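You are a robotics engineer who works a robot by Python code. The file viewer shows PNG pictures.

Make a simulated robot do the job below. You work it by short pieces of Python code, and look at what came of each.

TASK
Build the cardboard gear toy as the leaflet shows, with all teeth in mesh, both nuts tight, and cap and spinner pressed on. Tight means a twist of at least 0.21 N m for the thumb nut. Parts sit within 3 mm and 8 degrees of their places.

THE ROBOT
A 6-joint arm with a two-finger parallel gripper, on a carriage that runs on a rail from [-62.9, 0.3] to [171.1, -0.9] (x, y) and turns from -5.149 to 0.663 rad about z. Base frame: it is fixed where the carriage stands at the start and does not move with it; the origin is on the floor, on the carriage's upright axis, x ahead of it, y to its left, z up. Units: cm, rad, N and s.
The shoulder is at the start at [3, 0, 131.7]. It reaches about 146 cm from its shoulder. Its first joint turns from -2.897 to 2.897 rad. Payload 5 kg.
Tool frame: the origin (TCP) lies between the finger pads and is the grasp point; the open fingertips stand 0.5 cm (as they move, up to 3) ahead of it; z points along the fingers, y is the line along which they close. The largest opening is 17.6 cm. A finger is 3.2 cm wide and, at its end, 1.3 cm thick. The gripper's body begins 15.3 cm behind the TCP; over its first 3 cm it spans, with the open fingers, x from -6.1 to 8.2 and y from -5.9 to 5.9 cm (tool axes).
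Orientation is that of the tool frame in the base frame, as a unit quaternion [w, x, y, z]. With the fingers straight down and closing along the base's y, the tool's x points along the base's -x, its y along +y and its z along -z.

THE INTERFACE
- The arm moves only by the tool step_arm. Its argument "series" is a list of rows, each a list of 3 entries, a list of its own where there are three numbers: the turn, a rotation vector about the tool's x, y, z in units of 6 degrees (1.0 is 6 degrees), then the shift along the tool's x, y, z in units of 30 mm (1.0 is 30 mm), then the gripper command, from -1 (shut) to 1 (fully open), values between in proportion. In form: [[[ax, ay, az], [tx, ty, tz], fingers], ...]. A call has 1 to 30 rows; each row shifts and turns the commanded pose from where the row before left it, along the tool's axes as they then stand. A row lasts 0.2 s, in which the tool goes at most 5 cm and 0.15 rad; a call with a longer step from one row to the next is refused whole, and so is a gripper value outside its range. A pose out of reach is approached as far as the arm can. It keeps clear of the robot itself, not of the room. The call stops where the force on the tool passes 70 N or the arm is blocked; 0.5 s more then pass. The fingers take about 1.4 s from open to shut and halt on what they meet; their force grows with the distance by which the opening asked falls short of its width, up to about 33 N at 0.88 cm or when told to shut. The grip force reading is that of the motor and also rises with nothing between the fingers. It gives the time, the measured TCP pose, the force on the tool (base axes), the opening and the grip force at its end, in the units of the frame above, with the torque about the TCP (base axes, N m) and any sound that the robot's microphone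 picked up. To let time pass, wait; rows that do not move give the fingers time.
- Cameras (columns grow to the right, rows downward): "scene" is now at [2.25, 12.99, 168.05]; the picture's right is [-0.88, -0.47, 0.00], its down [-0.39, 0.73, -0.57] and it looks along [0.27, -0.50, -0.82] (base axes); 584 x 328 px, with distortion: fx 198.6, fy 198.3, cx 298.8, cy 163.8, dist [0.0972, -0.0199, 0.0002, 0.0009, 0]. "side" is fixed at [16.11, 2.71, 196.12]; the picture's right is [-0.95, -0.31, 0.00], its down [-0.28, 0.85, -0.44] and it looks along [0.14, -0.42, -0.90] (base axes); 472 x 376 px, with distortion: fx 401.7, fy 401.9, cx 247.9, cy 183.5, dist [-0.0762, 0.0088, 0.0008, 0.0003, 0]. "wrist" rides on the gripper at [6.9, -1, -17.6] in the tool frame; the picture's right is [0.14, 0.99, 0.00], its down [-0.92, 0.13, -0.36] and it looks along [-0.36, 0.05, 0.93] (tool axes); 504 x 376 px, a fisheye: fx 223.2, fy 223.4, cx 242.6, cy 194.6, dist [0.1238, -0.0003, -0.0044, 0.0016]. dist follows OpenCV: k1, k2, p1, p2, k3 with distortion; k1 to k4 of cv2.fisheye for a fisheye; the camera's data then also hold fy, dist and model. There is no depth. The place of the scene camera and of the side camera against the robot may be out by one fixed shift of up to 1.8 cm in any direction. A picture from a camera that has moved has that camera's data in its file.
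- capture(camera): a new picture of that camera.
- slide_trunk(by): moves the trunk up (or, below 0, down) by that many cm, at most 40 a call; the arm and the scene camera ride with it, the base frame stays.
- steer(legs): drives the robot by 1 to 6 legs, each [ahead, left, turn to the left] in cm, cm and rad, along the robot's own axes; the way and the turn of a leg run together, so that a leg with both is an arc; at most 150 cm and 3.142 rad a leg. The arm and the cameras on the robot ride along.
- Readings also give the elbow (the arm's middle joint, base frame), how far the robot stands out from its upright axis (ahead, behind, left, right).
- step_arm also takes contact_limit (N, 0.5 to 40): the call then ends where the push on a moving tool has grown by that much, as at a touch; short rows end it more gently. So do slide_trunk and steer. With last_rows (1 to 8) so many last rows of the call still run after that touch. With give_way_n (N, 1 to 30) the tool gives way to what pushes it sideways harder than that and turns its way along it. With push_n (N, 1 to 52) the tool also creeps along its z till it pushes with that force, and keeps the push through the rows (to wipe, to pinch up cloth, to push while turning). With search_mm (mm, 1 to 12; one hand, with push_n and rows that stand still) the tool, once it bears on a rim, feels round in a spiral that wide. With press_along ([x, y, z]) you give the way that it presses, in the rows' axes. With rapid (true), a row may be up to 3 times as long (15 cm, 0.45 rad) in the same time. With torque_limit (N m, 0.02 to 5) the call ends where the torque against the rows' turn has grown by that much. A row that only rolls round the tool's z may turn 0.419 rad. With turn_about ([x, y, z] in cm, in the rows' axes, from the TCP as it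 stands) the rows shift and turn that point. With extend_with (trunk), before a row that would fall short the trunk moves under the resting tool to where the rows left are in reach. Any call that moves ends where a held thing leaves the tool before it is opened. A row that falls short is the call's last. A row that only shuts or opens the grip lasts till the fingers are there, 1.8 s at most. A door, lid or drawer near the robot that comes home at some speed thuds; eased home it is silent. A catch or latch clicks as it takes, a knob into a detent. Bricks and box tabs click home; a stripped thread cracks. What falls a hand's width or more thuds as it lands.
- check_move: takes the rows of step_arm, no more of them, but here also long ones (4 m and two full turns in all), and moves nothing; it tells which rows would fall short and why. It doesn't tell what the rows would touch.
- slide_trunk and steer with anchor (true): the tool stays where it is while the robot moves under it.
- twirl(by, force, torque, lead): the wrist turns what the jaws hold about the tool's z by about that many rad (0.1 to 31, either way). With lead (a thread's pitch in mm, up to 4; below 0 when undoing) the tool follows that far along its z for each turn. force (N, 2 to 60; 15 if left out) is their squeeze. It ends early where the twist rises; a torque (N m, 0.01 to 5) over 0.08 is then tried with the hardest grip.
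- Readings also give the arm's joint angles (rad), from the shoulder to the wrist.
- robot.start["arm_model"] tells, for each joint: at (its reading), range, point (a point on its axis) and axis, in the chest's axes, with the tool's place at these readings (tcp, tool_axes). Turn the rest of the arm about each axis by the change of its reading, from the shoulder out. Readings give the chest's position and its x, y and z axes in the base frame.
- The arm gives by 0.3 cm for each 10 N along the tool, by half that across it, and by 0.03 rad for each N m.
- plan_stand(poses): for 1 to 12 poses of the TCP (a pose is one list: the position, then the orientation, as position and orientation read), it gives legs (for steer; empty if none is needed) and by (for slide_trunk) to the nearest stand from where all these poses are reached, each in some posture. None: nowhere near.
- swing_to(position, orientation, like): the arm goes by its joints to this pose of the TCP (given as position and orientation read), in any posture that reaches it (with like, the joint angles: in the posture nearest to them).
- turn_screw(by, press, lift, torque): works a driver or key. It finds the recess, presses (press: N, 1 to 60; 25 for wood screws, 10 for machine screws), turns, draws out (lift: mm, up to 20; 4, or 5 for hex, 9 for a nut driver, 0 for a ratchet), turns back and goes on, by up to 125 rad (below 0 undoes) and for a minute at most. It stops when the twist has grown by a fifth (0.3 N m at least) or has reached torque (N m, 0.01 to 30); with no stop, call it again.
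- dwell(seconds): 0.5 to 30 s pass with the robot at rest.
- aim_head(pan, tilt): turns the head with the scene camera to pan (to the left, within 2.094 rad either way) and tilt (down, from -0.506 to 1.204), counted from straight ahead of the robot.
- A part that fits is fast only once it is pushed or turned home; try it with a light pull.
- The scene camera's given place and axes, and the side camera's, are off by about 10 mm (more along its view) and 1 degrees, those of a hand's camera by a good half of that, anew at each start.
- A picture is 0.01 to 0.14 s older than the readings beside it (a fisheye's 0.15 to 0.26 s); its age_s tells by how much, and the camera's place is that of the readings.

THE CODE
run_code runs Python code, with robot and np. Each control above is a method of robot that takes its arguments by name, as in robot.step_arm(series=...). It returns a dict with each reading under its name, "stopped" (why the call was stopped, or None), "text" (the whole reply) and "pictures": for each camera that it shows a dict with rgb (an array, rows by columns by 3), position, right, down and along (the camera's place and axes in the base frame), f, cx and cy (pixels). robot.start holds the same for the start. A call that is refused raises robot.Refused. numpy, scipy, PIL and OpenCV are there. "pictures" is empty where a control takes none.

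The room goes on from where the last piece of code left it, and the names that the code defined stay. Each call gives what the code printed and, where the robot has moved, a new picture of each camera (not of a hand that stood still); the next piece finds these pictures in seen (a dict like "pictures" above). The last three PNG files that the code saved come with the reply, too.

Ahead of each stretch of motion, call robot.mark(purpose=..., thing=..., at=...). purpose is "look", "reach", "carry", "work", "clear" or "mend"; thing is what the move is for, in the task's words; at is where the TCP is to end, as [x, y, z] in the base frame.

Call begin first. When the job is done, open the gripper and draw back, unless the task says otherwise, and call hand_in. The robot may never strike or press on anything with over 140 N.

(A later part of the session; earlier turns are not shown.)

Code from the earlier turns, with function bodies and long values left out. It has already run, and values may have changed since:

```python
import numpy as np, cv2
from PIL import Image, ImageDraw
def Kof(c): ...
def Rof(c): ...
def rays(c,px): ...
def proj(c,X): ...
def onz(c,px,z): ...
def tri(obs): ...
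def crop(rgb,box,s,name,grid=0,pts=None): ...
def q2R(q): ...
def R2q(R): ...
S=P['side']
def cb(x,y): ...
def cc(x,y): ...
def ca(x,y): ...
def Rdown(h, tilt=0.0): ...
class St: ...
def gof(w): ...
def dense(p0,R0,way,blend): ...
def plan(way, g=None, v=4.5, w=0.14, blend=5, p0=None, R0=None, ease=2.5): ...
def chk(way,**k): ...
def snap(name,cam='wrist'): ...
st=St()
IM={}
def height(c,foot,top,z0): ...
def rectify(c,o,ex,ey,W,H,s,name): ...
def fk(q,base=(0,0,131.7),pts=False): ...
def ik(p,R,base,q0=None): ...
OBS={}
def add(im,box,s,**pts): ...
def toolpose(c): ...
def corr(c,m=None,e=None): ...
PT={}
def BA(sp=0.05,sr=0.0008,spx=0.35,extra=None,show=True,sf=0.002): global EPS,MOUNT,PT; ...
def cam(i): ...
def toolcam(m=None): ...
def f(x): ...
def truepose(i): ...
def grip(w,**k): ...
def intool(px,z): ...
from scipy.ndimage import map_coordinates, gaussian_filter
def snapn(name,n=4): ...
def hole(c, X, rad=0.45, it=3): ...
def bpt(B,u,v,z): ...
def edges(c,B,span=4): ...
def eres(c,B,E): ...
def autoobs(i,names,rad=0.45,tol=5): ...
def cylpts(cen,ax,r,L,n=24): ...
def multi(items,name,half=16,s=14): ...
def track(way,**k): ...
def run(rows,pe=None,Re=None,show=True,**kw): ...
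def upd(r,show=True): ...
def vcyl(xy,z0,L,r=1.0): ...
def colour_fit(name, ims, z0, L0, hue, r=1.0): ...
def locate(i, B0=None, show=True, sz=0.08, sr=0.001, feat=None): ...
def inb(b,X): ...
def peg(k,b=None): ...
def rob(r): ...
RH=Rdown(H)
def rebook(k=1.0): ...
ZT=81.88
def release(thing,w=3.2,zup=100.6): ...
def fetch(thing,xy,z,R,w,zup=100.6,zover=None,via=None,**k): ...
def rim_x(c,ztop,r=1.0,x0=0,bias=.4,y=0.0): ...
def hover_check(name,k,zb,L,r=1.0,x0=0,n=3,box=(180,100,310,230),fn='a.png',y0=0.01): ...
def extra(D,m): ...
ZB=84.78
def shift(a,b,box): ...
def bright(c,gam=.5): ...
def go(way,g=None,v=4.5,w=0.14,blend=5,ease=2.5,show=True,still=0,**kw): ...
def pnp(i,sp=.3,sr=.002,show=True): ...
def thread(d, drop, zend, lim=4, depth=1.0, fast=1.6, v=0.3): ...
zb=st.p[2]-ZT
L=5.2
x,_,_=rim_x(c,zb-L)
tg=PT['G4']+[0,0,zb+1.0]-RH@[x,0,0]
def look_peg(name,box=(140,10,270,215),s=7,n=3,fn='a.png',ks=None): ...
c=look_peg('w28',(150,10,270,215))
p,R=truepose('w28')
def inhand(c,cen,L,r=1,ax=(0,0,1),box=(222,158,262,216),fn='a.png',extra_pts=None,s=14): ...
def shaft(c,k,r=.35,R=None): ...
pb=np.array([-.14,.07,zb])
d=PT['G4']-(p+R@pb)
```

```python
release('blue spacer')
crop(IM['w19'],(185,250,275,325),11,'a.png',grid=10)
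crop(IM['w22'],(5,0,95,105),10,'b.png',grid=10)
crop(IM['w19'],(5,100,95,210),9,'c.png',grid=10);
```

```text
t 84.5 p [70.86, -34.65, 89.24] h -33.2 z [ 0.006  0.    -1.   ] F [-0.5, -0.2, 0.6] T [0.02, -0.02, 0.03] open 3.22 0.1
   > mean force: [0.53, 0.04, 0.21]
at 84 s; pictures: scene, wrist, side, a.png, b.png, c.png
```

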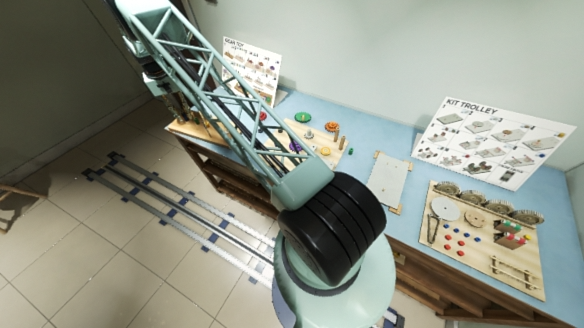

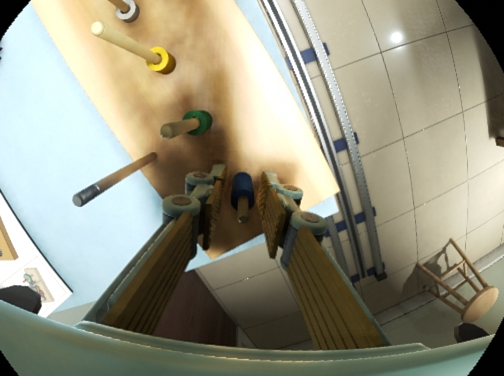

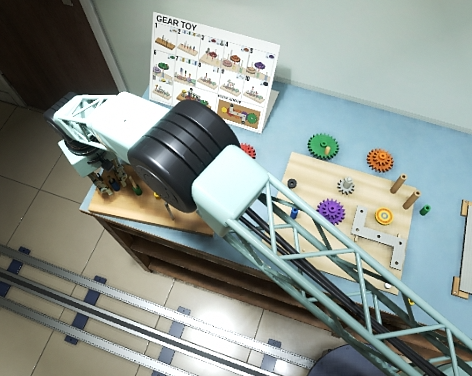

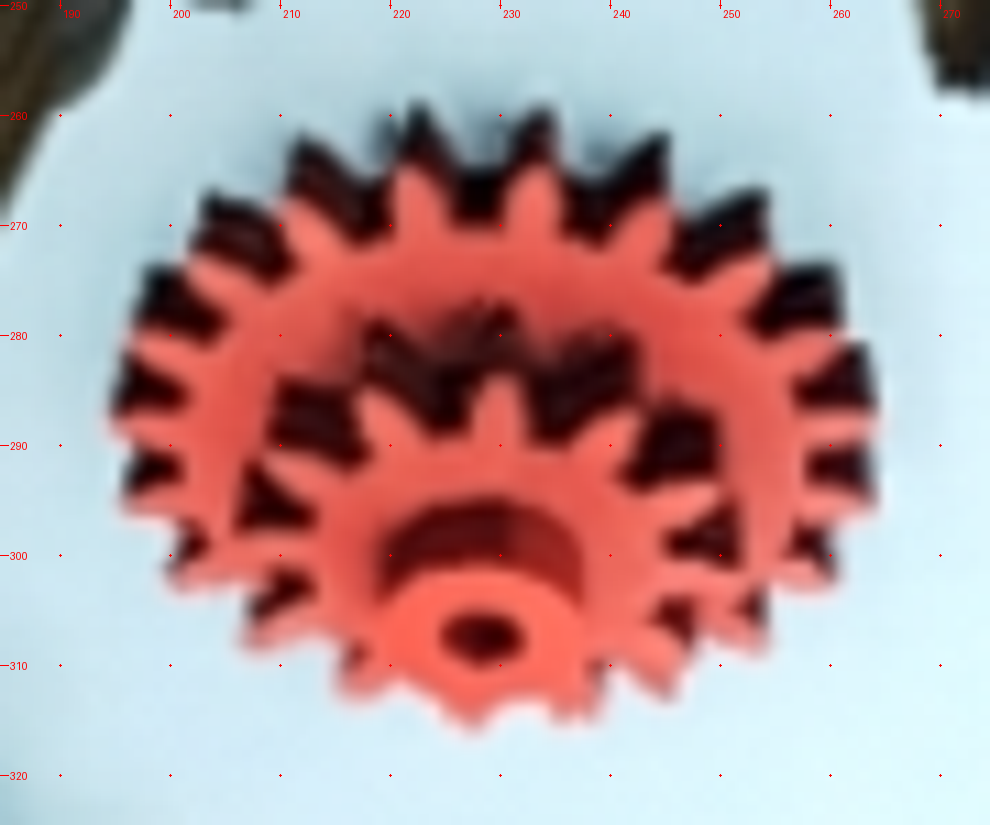

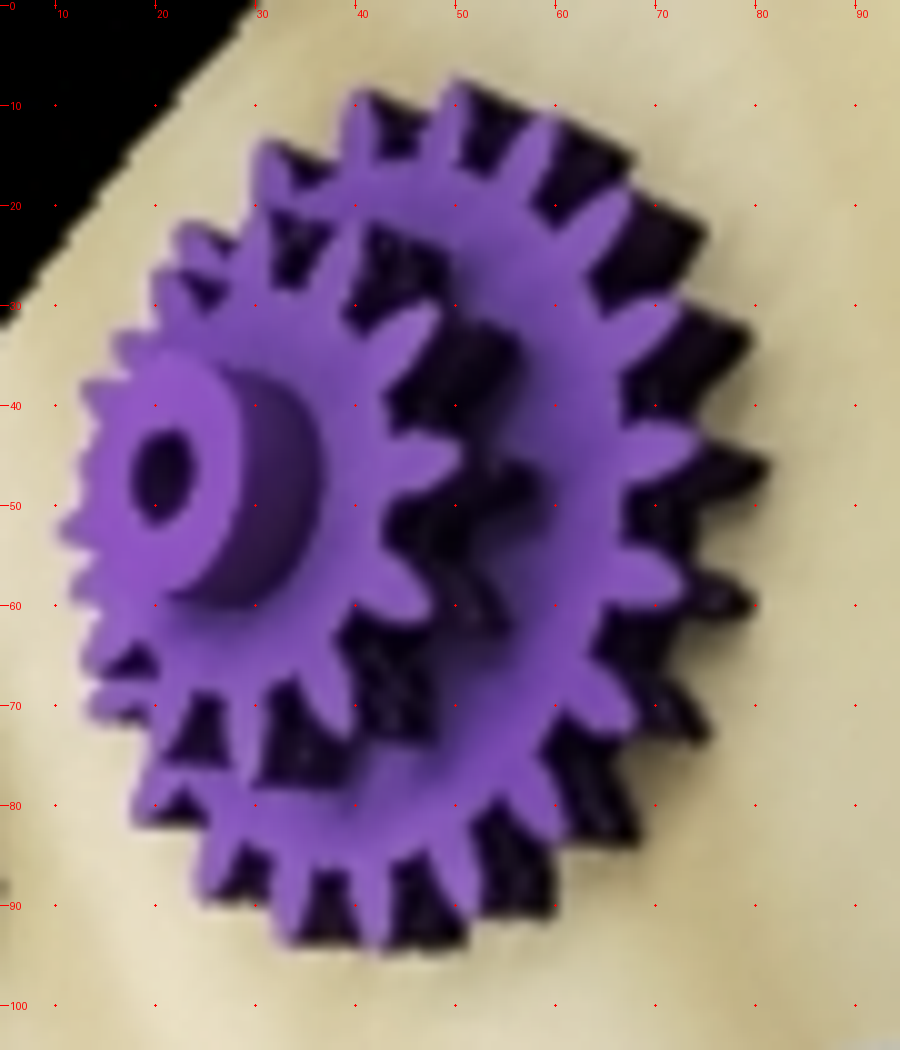

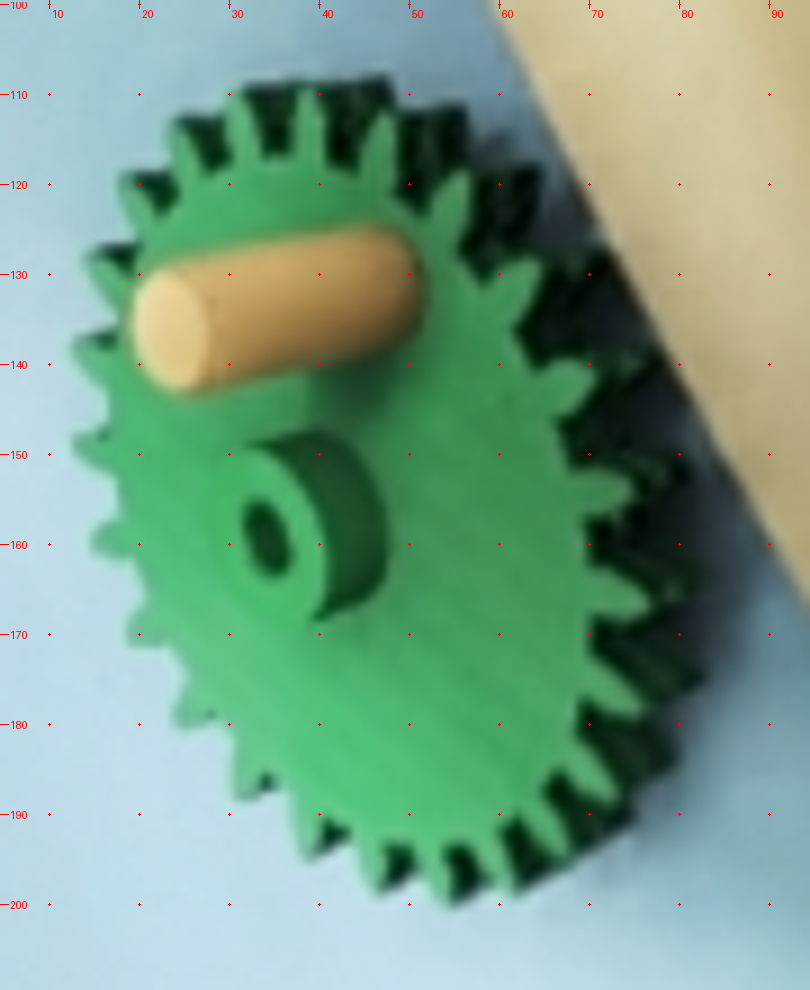

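```python
add('w19',(185,250),11,red=(483,637)); add('w19',(5,100),9,ggear=(267,538),crank=(170,328)); add('w22',(5,0),10,purple=(162,476))
OBS[('w3','ggear')]=hole(cam('w3'),onz(cam('w3'),(167,262.3),84)[0],.4)[0]; OBS[('w3','red')]=hole(cam('w3'),onz(cam('w3'),(295,253.5),85.4)[0],.4)[0]; OBS[('w2','red')]=hole(cam('w2'),onz(cam('w2'),(148.4,210),85.4)[0],.4)[0]
OBS[('w3','crank')]=np.array([158.3,256.3])
autoobs('w19',['green1','blue1','blue2','nut2'],tol=4)
if ('w19','nut1') in OBS: del OBS[('w19','nut1')]
BA(extra=extra,show=False,sp=0.15,sr=.0015)
print({k:PT[k].round(2).tolist() for k in ['red','ggear','crank','purple','nut1','nut2','blue2']})
def top(c,xy,z,half=6,s=40):
    return rectify(c,[xy[0]-half,xy[1]+half,z],[1,0,0],[0,-1,0],2*half,2*half,s,None)
def gearpts(xy,z,N,ph,rp):
    a=ph+np.arange(N)*2*np.pi/N; return np.concatenate([np.c_[xy[0]+r*np.cos(a),xy[1]+r*np.sin(a),z+0*a] for r in (rp-.3,rp,rp+.4)])
def row(ims,fn):
    ims=[Image.fromarray(i) if isinstance(i,np.ndarray) else i for i in ims]
    o=Image.new('RGB',(sum(i.width for i in ims),max(i.height for i in ims))); x=0
    for i in ims: o.paste(i,(x,0)); x+=i.width
    o.save(fn)
def rings(im,rs,half=6,s=40):
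    im=np.ascontiguousarray(im)
    for r in rs: cv2.circle(im,(int(half*s),int(half*s)),int(r*s),(255,255,0),1)
    return im
row([rings(top(cam('w19'),PT['red'],ZT+1.0),[4.4,3.5]),rings(top(cam('w19'),PT['red'],ZT+2.4),[2.8,1.9,1.2]),rings(top(cam('w19'),PT['red'],PT['red'][2]),[1.2,.42])],'a.png')
row([rings(top(cam('w19'),PT['ggear'],ZT+1.0),[5.2,4.3,1.2]),rings(top(cam('w3'),PT['ggear'],ZT+1.0),[5.2,4.3,1.2]),rings(top(cam('w3'),PT['purple'],82.7+1),[4.4,3.5])],'b.png')
```

```text
green1 [-2.8  0.5] 194; blue1 [-2.3 -0.4] 202; blue2 [-1.1  2.9] 171; 
mount [-0.27  0.07  0.22] [-0.04  0.37 -0.22] -0.0015 sd [0.06 0.06 0.11] [0.06 0.07 0.09]
{'red': [38.66, -59.38, 85.45], 'ggear': [14.4, -71.03, 84.12], 'crank': [13.21, -67.06, 87.48], 'purple': [6.89, -48.44, 86.31], 'nut1': [31.23, -49.07, 83.15], 'nut2': [20.5, -53.78, 84.14], 'blue2': [17.18, -43.79, 87.91]}
at 84 s; pictures: a.png, b.png
```

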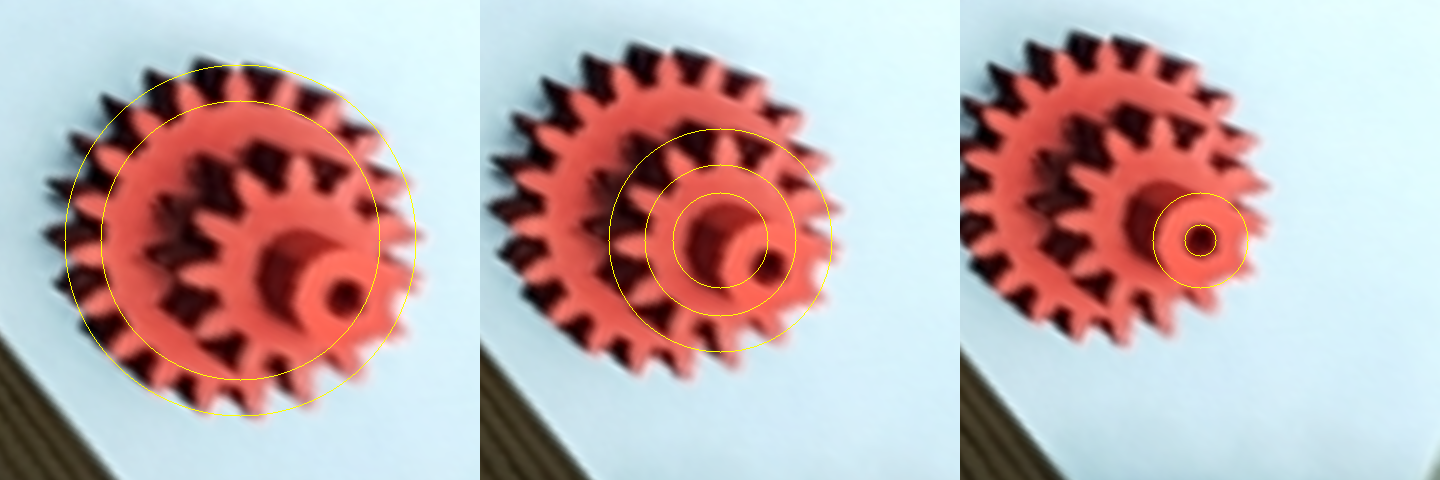

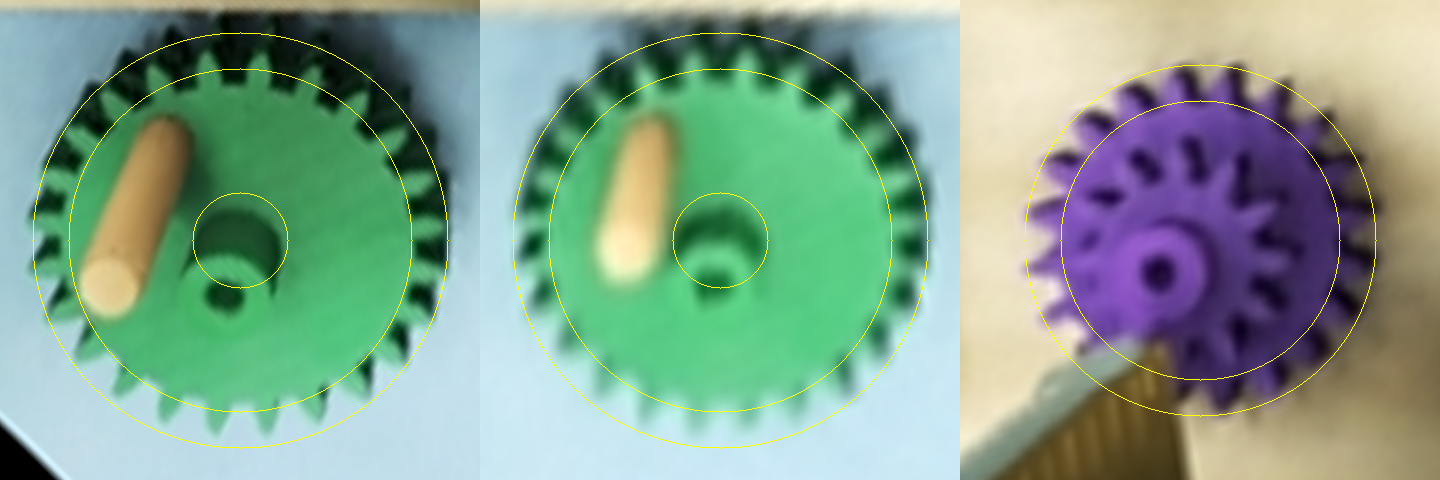

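```python
def ring_profile(c,xy,z,r,n=720,ch=None):
    a=np.arange(n)*2*np.pi/n; p=proj(c,np.c_[xy[0]+r*np.cos(a),xy[1]+r*np.sin(a),z+0*a])
    return a,np.stack([map_coordinates(c['rgb'][...,k].astype(float),[p[:,1],p[:,0]],order=1) for k in range(3)],-1)
def toothy(v,ref):
    ref=np.array(ref,float); s=v.sum(-1,keepdims=True); chroma=np.linalg.norm(v/np.maximum(s,1)-ref/ref.sum(),axis=-1)
    return np.clip(s[...,0]/ref.sum(),0,1)*np.exp(-(chroma/.12)**2)
for nm,i,z,r,rr in [('red','w19',ZT+1.2,4.0,3.2),('red','w19',ZT+2.6,2.35,1.6),('ggear','w19',ZT+1.2,4.45,3),('ggear','w3',ZT+1.2,4.45,3),('purple','w22',82.7+1.2,4.0,3.2),('purple','w22',82.7+2.6,2.35,1.6)]:
    a,v=ring_profile(cam(i),PT[nm],z,r); ref=np.median(ring_profile(cam(i),PT[nm],z,rr)[1],axis=0)
    F=np.fft.rfft(toothy(v,ref)); k=np.argsort(-np.abs(F[8:40]))[:3]+8; print(nm,i,r,k,np.abs(F[k]).round(0))
row([rings(top(cam('w19'),PT['red'],ZT+1.2),[4.4,3.5]),rings(top(cam('w19'),PT['red'],ZT+2.6),[2.8,1.9,1.1]),rings(top(cam('w19'),PT['ggear'],ZT+1.2),[5.0,4.1,1.1])],'a.png')
```

```text
red w19 4.0 [20 21 23] [103.  45.  23.]
red w19 2.35 [12 11 13] [123.  43.  40.]
ggear w19 4.45 [24 26 22] [86. 83. 66.]
ggear w3 4.45 [24 22 23] [60. 40. 38.]
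purple w22 4.0 [20 21 19] [127.  40.  38.]
purple w22 2.35 [12 11 13] [116.  53.  45.]
at 84 s; pictures: a.png
```

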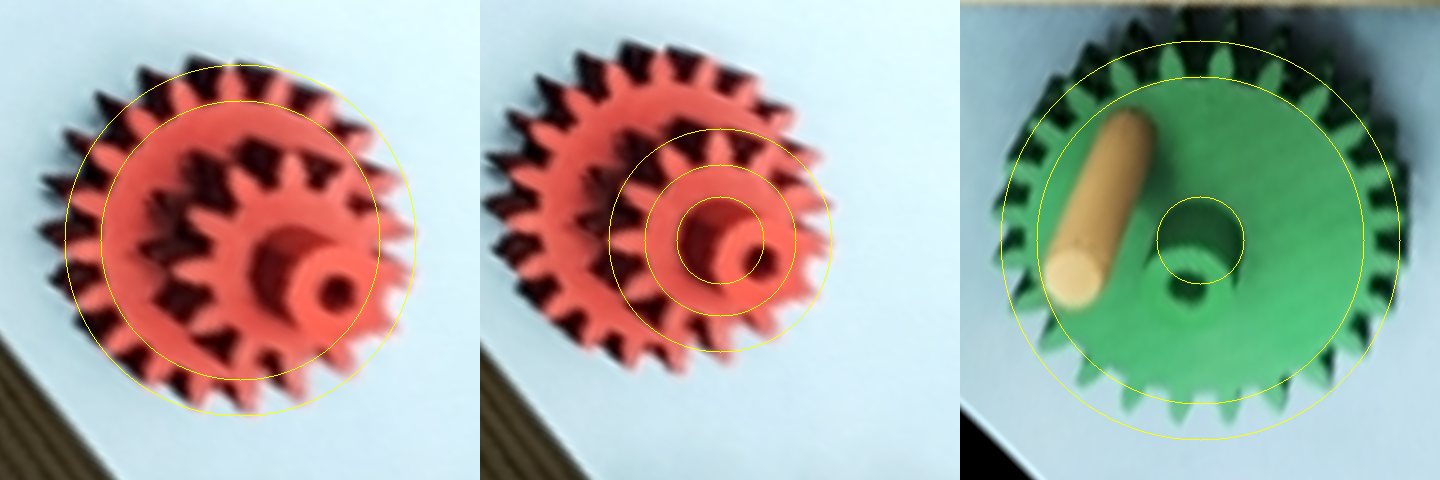

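```python
def unroll(c,xy,z,r0=3,r1=6.2,n=1440,s=40):
    a,r=np.meshgrid(np.arange(n)*2*np.pi/n,np.arange(r1,r0,-1/s)); p=proj(c,np.stack([xy[0]+r*np.cos(a),xy[1]+r*np.sin(a),z+0*a],-1).reshape(-1,3)).reshape(a.shape+(2,)).astype(np.float32)
    im=cv2.remap(c['rgb'],p[...,0],p[...,1],cv2.INTER_CUBIC)
    for rr in np.arange(np.ceil(r0),r1): im[int((r1-rr)*s),::6]=(255,255,0)
    im[:8,::n//24]=(255,0,255)
    return im
Image.fromarray(np.vstack([unroll(cam('w19'),PT['ggear'],ZT+1.2),unroll(cam('w3'),PT['ggear'],ZT+1.2),unroll(cam('w19'),PT['red'],ZT+1.2)])).save('a.png')
```

```text
Traceback (most recent call last):
  File "code56", line 8, in <module>
    Image.fromarray(np.vstack([unroll(cam('w19'),PT['ggear'],ZT+1.2),unroll(cam('w3'),PT['ggear'],ZT+1.2),unroll(cam('w19'),PT['red'],ZT+1.2)])).save('a.png')
                               ~~~~~~^^^^^^^^^^^^^^^^^^^^^^^^^^^^^^^
  File "code56", line 5, in unroll
    for rr in np.arange(np.ceil(r0),r1): im[int((r1-rr)*s),::6]=(255,255,0)
                                         ~~^^^^^^^^^^^^^^^^^^^^
IndexError: index 128 is out of bounds for axis 0 with size 128
at 84 s; pictures: none, as the robot has not moved
```

```python
def unroll(c,xy,z,r0=2.8,r1=6.2,n=1440,s=40):
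    a,r=np.meshgrid(np.arange(n)*2*np.pi/n,np.arange(r1,r0,-1/s)); p=proj(c,np.stack([xy[0]+r*np.cos(a),xy[1]+r*np.sin(a),z+0*a],-1).reshape(-1,3)).reshape(a.shape+(2,)).astype(np.float32)
    im=cv2.remap(c['rgb'],p[...,0],p[...,1],cv2.INTER_CUBIC)
    for rr in np.arange(np.ceil(r0),r1): im[min(int((r1-rr)*s),len(im)-1),::6]=(255,255,0)
    im[:8,::n//24]=(255,0,255)
    return im
Image.fromarray(np.vstack([unroll(cam('w19'),PT['ggear'],ZT+1.2),unroll(cam('w3'),PT['ggear'],ZT+1.2),unroll(cam('w19'),PT['red'],ZT+1.2)])).save('a.png')
```

```text
at 84 s; pictures: a.png
```

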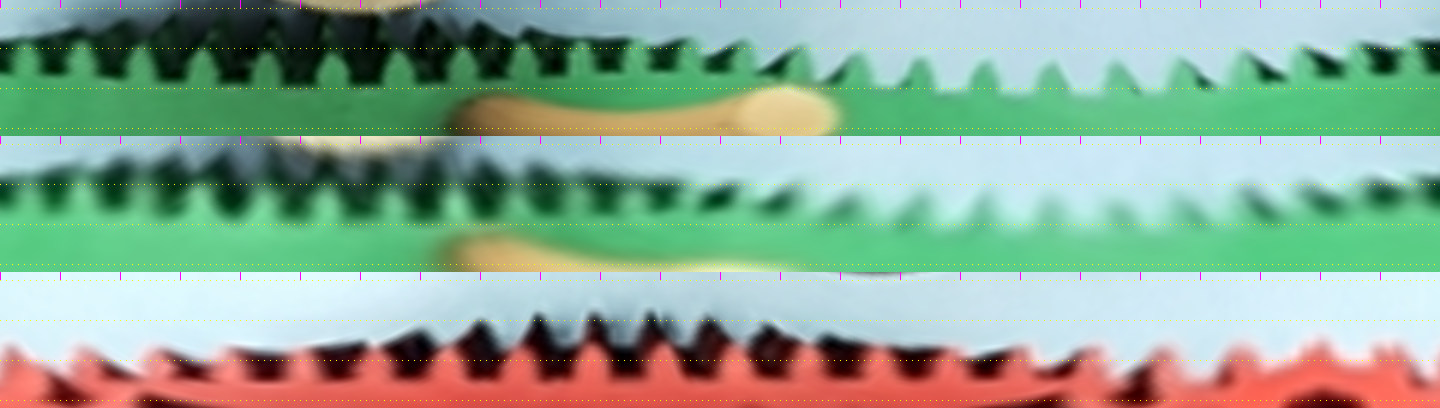

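```python
fetch('red gear',PT['red'],87.65,RH,3.6,via=[((58,-48,101.5),RH,gof(3.6))],zover=95,ease=3.5,still=2)
c=snapn('w29',2)
crop(bright(c,.7),(170,115,315,250),7,'a.png',grid=10,pts=proj(toolcam(),cylpts([0,0,2.7],[0,0,1],1.1,1)));
```

```text
t 88.3 p [38.45, -59.4, 87.76] h -33.1 z [-0.002 -0.001 -1.   ] F [0.4, -0.4, -0.2] T [-0.03, 0.01, -0.02] open 3.57 0.1
   > mean force: [-0.04, -0.11, -0.39]
   err [-0.21 -0.02  0.11] [-0.08  0.14 -0.13]
at 88 s; pictures: scene, wrist, side, a.png
```

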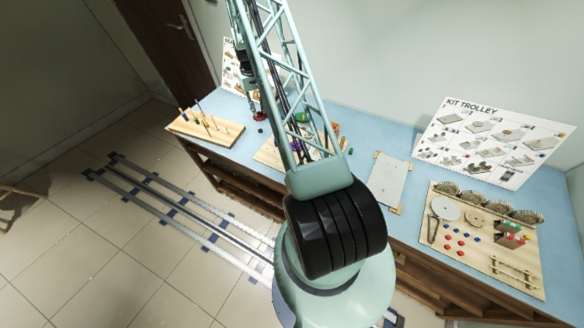

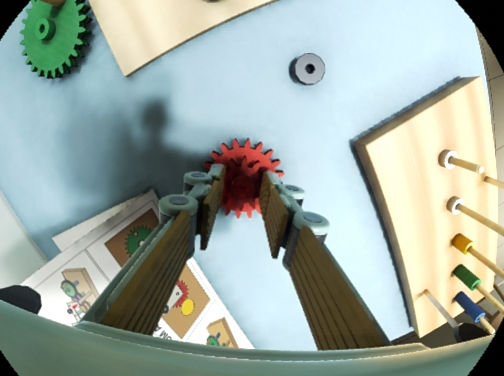

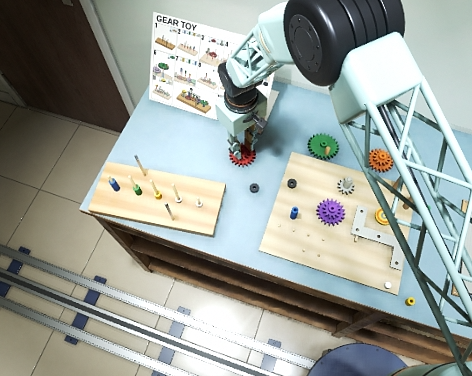

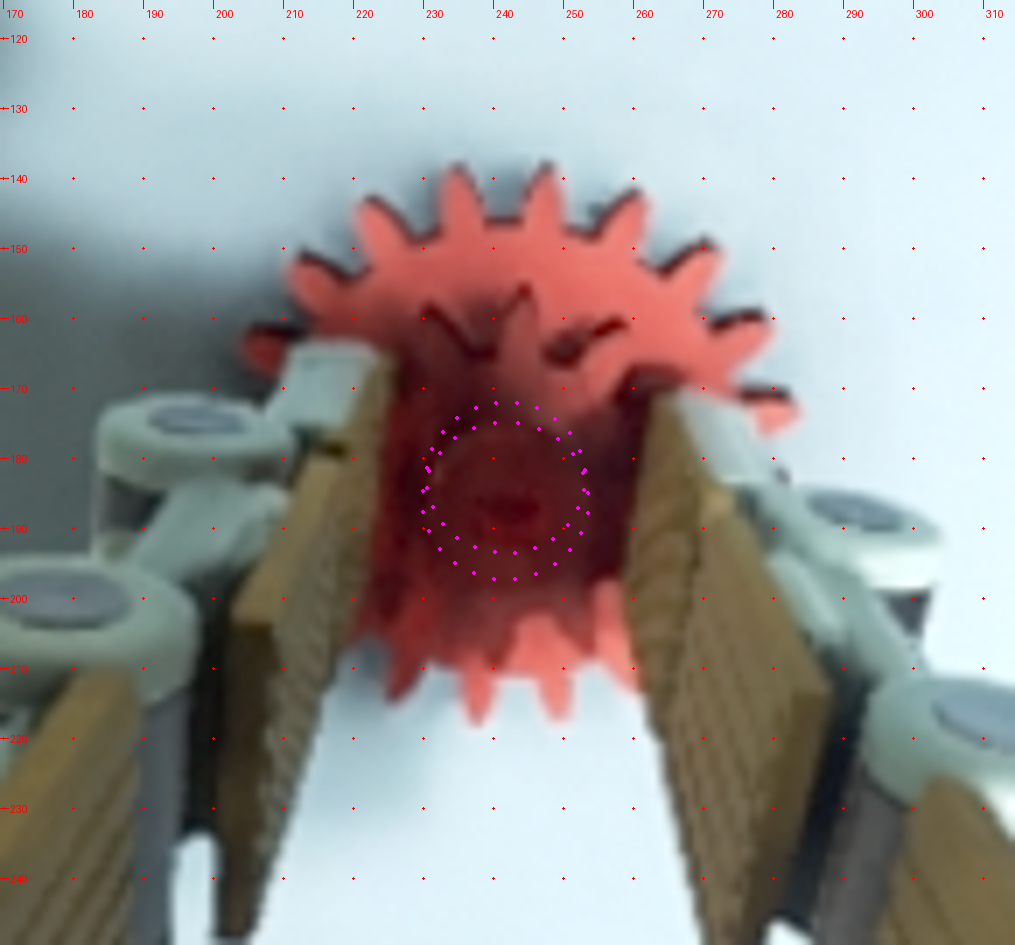

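```python
src8=r'''
from scipy.optimize import minimize
def gear_contour(N,ph=0,m=.4):
    rp=m*N/2; prof=[(rp-.47,.33),(rp-.22,.31),(rp,.265),(rp+.2,.19),(rp+.39,.085)]
    P_=[]
    for k in range(N):
        a=ph+k*2*np.pi/N
        P_+=[(r,a-w/r) for r,w in prof]+[(r,a+w/r) for r,w in prof[::-1]]
    P_=np.array(P_); return np.c_[P_[:,0]*np.cos(P_[:,1]),P_[:,0]*np.sin(P_[:,1])]
def finger_mask(op,pad=2):
    m=np.zeros((376,504),np.uint8); tc=toolcam()
    for sg in(-1,1):
        for (x,y0,y1,z0,z1) in [(1.65,0,1.35,-1,3.05),(2.1,0,3.0,-9,0.3)]:
            X=np.array([(a*x,sg*(op/2+b),z) for a in(-1,1) for b in(y0,y1) for z in np.linspace(z0,z1,4)])
            cv2.fillConvexPoly(m,cv2.convexHull(proj(tc,X).round().astype(np.int32)),1)
    return cv2.dilate(m,np.ones((2*pad+1,2*pad+1),np.uint8))>0
def gearfit(c,cen,N,mask=None,R=np.eye(3),free=.25,ph0=None,sector=None,fitz=False,show=True):
    # top face of a gear: centre cen, in plane R; returns centre, phase (deg, in R's xy)
    f=np.sqrt(c['rgb'].astype(float)+4); gx=[gaussian_filter(f[...,k],.6,order=(0,1)) for k in range(3)]; gy=[gaussian_filter(f[...,k],.6,order=(1,0)) for k in range(3)]
    cen=np.array(cen,float)
    def geom(x):
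        C=gear_contour(N,x[2]); C2=np.roll(C,-1,0); X=lambda C:cen+np.c_[C+x[:2],np.zeros(len(C))+(x[3] if len(x)>3 else 0)]@R.T
        A=proj(c,X(C));Bq=proj(c,X(C2)); M=(A+Bq)/2; d=Bq-A; ln=np.linalg.norm(d,axis=1); n=np.c_[d[:,1],-d[:,0]]/ln[:,None]
        ok=(M[:,0]>2)&(M[:,0]<501)&(M[:,1]>2)&(M[:,1]<345)
        if mask is not None: ok&=~mask[np.clip(M[:,1].round().astype(int),0,375),np.clip(M[:,0].round().astype(int),0,503)]
        if sector is not None: ok&=sector(X((C+C2)/2))
        return M,n,ln,ok
    def score(x):
        M,n,ln,ok=geom(x); M=M[ok];n=n[ok]
        if len(M)<5: return 0
        G=np.stack([map_coordinates(gx[k],[M[:,1],M[:,0]],order=1)*n[:,0]+map_coordinates(gy[k],[M[:,1],M[:,0]],order=1)*n[:,1] for k in range(3)],1)
        return -(np.linalg.norm(G,axis=1)**.7*ln[ok]).sum()/ln[ok].sum()+(x[0]**2+x[1]**2)/free**2*.03
    phs=np.arange(0,2*np.pi/N,2*np.pi/N/16) if ph0 is None else np.radians(ph0)+np.linspace(-1,1,7)*np.pi/N/3
    g=[(score([a,b,p]),a,b,p) for a in(-free*.6,0,free*.6) for b in(-free*.6,0,free*.6) for p in phs]; g.sort()
    best=None
    for s0 in g[:3]:
        x0=np.array(list(s0[1:])+([0] if fitz else [])); s=minimize(score,x0,method='Nelder-Mead',options=dict(initial_simplex=np.vstack([x0,x0+np.diag([.05,.05,.015,.1][:len(x0)])]),xatol=1e-3,fatol=1e-4))
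        if best is None or s.fun<best.fun: best=s
    x=best.x; M,n,ln,ok=geom(x); out=cen+R@np.r_[x[:2],x[3] if fitz else 0]; ph=np.degrees(x[2])%(360/N)
    if show: print('gear',N,out.round(2),'phase %.1f'%ph,'score %.2f'%-best.fun,'median %.2f'%-np.median([q[0] for q in g]),ok.sum())
    return out,ph,M[ok]
'''
open('lib8.py','w').write(src8); exec(src8)
def tcam(i): return dict(toolcam(),rgb=IM[i]['rgb'])
autoobs('w29',['nut1','ggear'],rad=.35); 
add('w29',(0,0),1); p,R=pnp('w29',show=True); print(p)
zb=p[2]-ZT
gearfit(tcam('w29'),[0,0,zb-1.2],20,finger_mask(3.57),fitz=True)
grip(1.35)
tg=PT['G1']+[0,0,zb+1.0]
robot.mark(purpose='carry',thing='red gear',at=[tg[0],tg[1],ZB+1+zb])
go([(st.cp+[0,0,12],None),(tg+[-3,-5,1.5],RH),(tg,RH)],blend=[8,3],ease=3.5,still=3)
c=snapn('w30',3); cen,ph,M=gearfit(tcam('w30'),[0,0,zb-1.2],20,finger_mask(2.2))
crop(c,(180,100,320,230),8,'a.png',grid=10,pts=M[::2]);
```

```text
nut1 [ 0.7 -1.2] 71; ggear [-1.2 -2.6] 80; 
w29 eps [ 0.12 -0.05 -0.14] [ 0.06 -0.09  0.18] {'nut1': [-0.0, -0.2], 'ggear': [0.1, 0.3]}
[ 38.48061346 -59.48891769  87.67416469]
gear 20 [-0.1   0.07  4.74] phase 17.0 score 1.73 median 0.86 106
t 89.2 p [38.46, -59.41, 87.74] h -33.1 z [-0.001 -0.002 -1.   ] F [0.1, -0.5, 0.0] T [0.0, 0.0, -0.01] open 2.18 25.9
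   > mean force: [-0.19, 0.01, 0.3]
t 92.3 p [51.02, -37.26, 102.53] h -33.1 z [-0.001 -0.002 -1.   ] F [0.1, -0.5, 0.1] T [-0.03, 0.0, 0.02] open 2.18 25.6
   > mean force: [0.19, 0.41, -0.04]
   err [-0.2  -0.22  0.03] [-0.11  0.03 -0.13]
gear 20 [-0.1  -0.02  4.59] phase 16.6 score 2.12 median 0.91 92
at 92 s; pictures: scene, wrist, side, a.png
```

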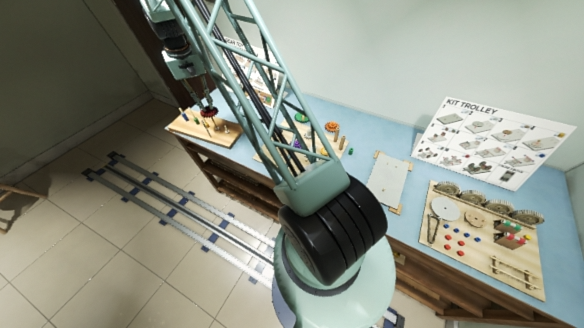

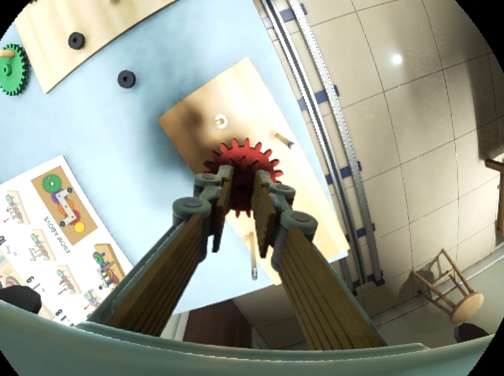

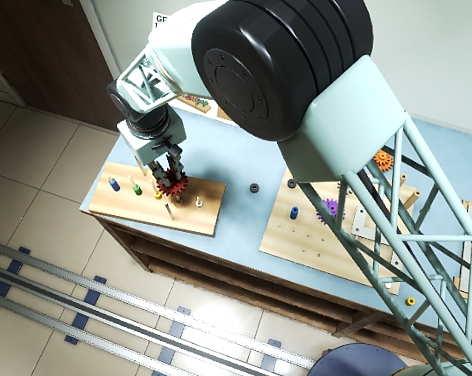

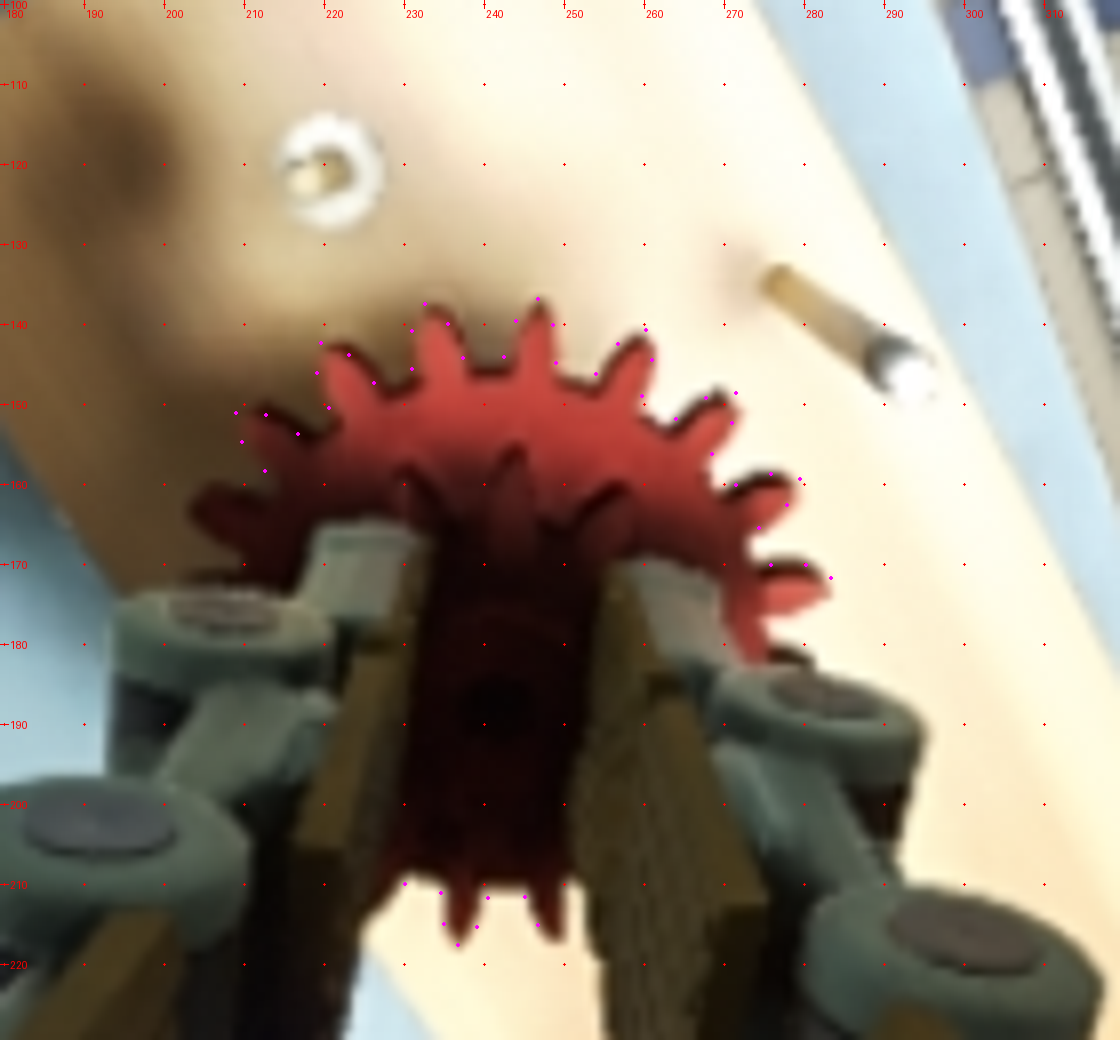

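```python
add('w30',(180,100),8,G0=(307,180),s0=(329,172),Pa=(909,381),Paf=(777,283))
autoobs('w30',['nut1','nut2'],rad=.35,tol=4)
p,R=pnp('w30'); print(p,st.cp,R.T@(PT['G1']-p), intool((241.5,187.6),zb-3.6))
b,p2,R2,c2,E=locate('w30'); print(R2.T@(peg('G1',b)-p2))
pb=np.array([-.13,0.0,zb]); d=PT['G1']-(p+R@pb); print(d)
r=thread(d,-d[2],ZB+1+zb+.08-(p[2]-st.cp[2]))
```

```text
nut1 [-0.5 -0.6] 36; nut2 [ 0.1 -0.1] 29; 
w30 eps [0.03 0.01 0.  ] [-0.04 -0.07  0.03] {'G0': [-0.3, 0.3], 's0': [0.0, 0.1], 'Pa': [0.1, -0.5], 'Paf': [0.1, 0.2], 'nut1': [0.4, 0.2], 'nut2': [-0.2, -0.3]}
[ 51.04730267 -37.12541409 102.58835972] [ 51.22258334 -37.04031453 102.49715273] [-0.10249385  0.18239359  6.88495525] [-0.13404956 -0.00242545  2.19416469]
w30 [2, 39, 34, 62] B [ 58.12 -36.14] 0.1188 dz -0.06 [-0.    0.01] mad 0.11
[-0.05414676  0.17417747  6.77590953]
[ 0.0752447   0.16585571 -1.09118201]
t 93.9 p [51.06, -37.02, 101.62] h -33.1 z [-0.001 -0.004 -1.   ] F [-1.0, -1.0, 0.3] T [-0.03, 0.03, -0.01] open 2.18 25.5
   > stopped in row 6: the force on the tool changed by as much as was asked; the commanded pose now lies on the row's line, as far along as the tool got
at 94 s; pictures: scene, wrist, side
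```

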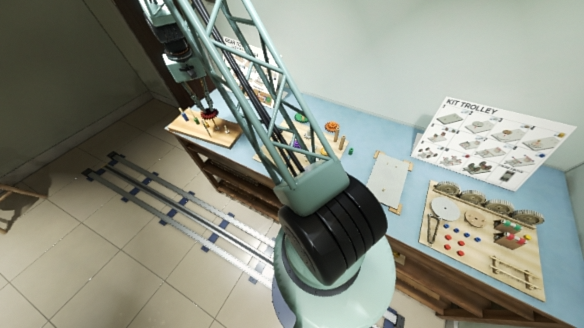

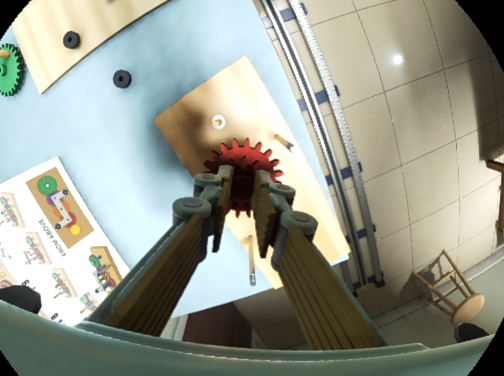

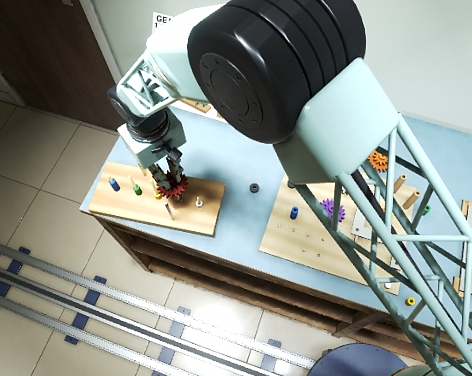

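```python
c=snapn('w31',3)
def relocate(i,ref,box,show=True):
    # carry the reference picture's points over by local matching, then solve the pose
    A=cv2.cvtColor(IM[ref]['rgb'],cv2.COLOR_RGB2GRAY).astype(np.float32); Bq=cv2.cvtColor(IM[i]['rgb'],cv2.COLOR_RGB2GRAY).astype(np.float32)
    for (ii,k),v in list(OBS.items()):
        if ii!=ref or k not in PT: continue
        g=proj(corr(IM[i]),PT[k])[0]-proj(corr(IM[ref]),PT[k])[0]; h=5
        x,y=v.round().astype(int)
        if not(12<x<490 and 12<y<350): continue
        T=cv2.resize(A[y-h:y+h+1,x-h:x+h+1],None,fx=5,fy=5,interpolation=cv2.INTER_CUBIC); X,Y=(v+g).round().astype(int)
        if not(12<X<490 and 12<Y<350): continue
        S_=cv2.resize(Bq[Y-h-4:Y+h+5,X-h-4:X+h+5],None,fx=5,fy=5,interpolation=cv2.INTER_CUBIC)
        m=cv2.matchTemplate(S_,T,cv2.TM_CCOEFF_NORMED); _,mx,_,loc=cv2.minMaxLoc(m)
        if mx>.85: OBS[(i,k)]=v+np.array([X-x,Y-y])+np.array(loc)/5-4
    return pnp(i,show=show)
p,R=relocate('w31','w30',None); print(p,st.cp,R.T@(PT['G1']-p))
b,p2,R2,c2,E=locate('w31'); print(R2.T@(peg('G1',b)-p2))
cen,ph,M=gearfit(tcam('w31'),[0,0,zb-1.2],20,finger_mask(2.2))
print(shift(IM['w30'],c,(225,135,285,175)),shift(IM['w30'],c,(228,200,255,222)))
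crop(bright(c),(180,100,320,230),7,'a.png',grid=10,pts=proj(cam('w31'),[PT[k] for k in ['G0','s0','Pa','Paf']]));
```

```text
w31 eps [ 0.02 -0.1  -0.03] [ 0.02 -0.14  0.  ] {'G0': [-0.8, 0.4], 's0': [-0.0, 0.0], 'Pa': [0.1, -0.4], 'Paf': [0.3, 0.2], 'nut1': [0.6, 0.3], 'nut2': [-0.1, -0.3]}
[ 51.08702934 -36.87793978 101.62495746] [ 51.29782177 -36.87444316 101.62009836] [-0.19974294 -0.04713806  5.92219823]
w31 [1, 39, 33, 60] B [ 58.08 -36.11] 0.1183 dz -0.13 [0.   0.01] mad 0.14
[-0.15025164 -0.12657962  5.77904146]
gear 20 [-0.1  -0.02  4.59] phase 16.6 score 2.09 median 0.90 92
(array([-0.08,  0.11], dtype=float32), 0.998) (array([0.  , 0.02], dtype=float32), 0.999)
at 94 s; pictures: a.png
```

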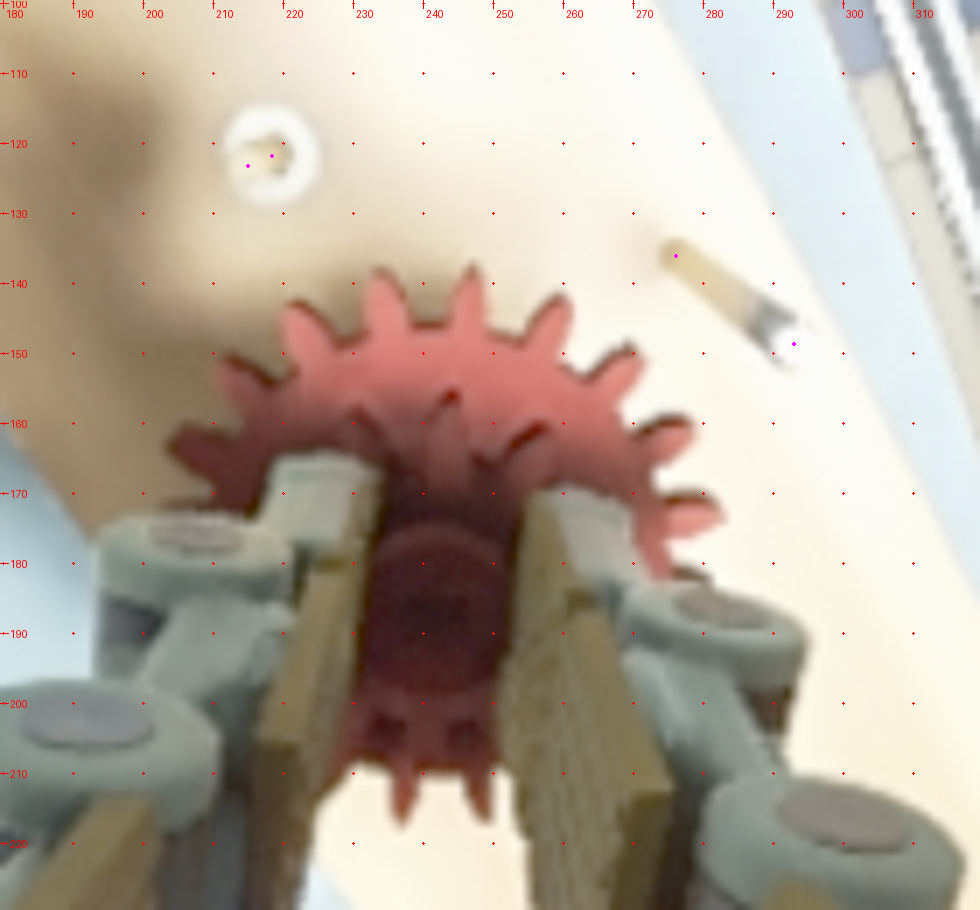

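```python
zseat=ZB+1+zb+.08
def nudge(d,zend,lim=5,depth=1.2,fast=1.6):
    xy=st.cp[:2]+np.array(d)[:2]
    r=go([(np.r_[xy,st.cp[2]+.02],None),(np.r_[xy,st.cp[2]-depth],None)],blend=.02,v=.25,ease=1.5,contact_limit=lim)
    if r['stopped'] or zend is None: return r
    if np.linalg.norm(r['force'])>4.5: print('force high'); return r
    return go([(np.r_[xy,zend],None)],v=fast)
r=nudge([0,-.1],zseat)
```

```text
t 95.7 p [51.12, -37.1, 100.33] h -33.1 z [-0.003 -0.003 -1.   ] F [-0.8, 0.0, 1.5] T [-0.01, 0.06, -0.02] open 2.18 26.0
   err [-0.18 -0.13 -0.09] [-0.19  0.18 -0.13]
t 97.8 p [51.29, -36.86, 91.74] h -33.1 z [-0.001 -0.002 -1.   ] F [-0.4, 0.4, -1.0] T [-0.02, -0.01, -0.01] open 2.16 25.3
   err [-0.01  0.11  0.09] [-0.11  0.03 -0.13]
at 98 s; pictures: scene, wrist, side
```

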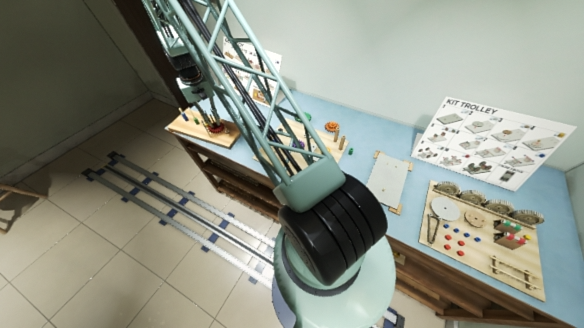

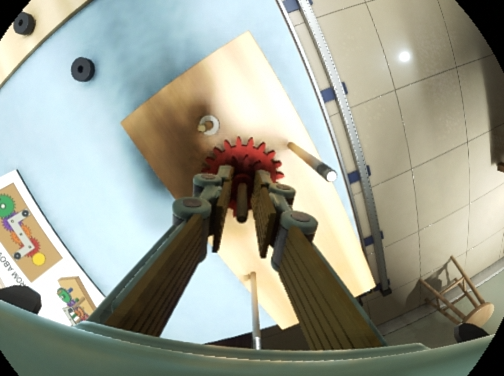

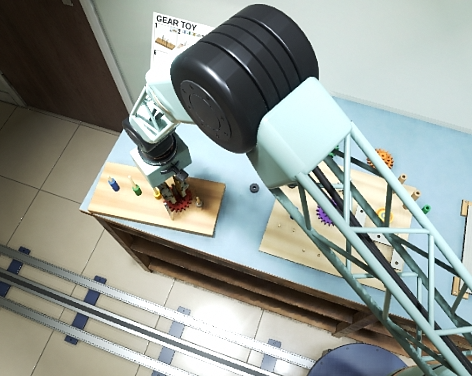

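```python
release('red gear',3.4)
c=snapn('w32',2); p,R=relocate('w32','w30',None,show=False) if False else toolpose(c)
cen,ph,M=gearfit(tcam('w32'),[-.1,0,p[2]-(ZB+2.2)],20,finger_mask(3.4))
row([crop(IM['w4'],(105,192,165,252),9,None,grid=10),crop(IM['w5'],(78,225,138,295),9,None,grid=10)],'a.png')
row([crop(IM['w19'],(45,0,120,45),9,None,grid=10),crop(S,(330,168,362,202),14,None,grid=10)],'b.png')
```

```text
t 98.4 p [51.3, -36.86, 91.71] h -33.1 z [-0.005 -0.003 -1.   ] F [-0.9, 0.4, -0.9] T [0.03, -0.01, -0.02] open 3.37 0.8
   > mean force: [0.05, 0.3, 0.26]
gear 20 [0.04 0.03 4.77] phase 4.1 score 1.76 median 0.86 105
at 98 s; pictures: scene, wrist, side, a.png, b.png
```

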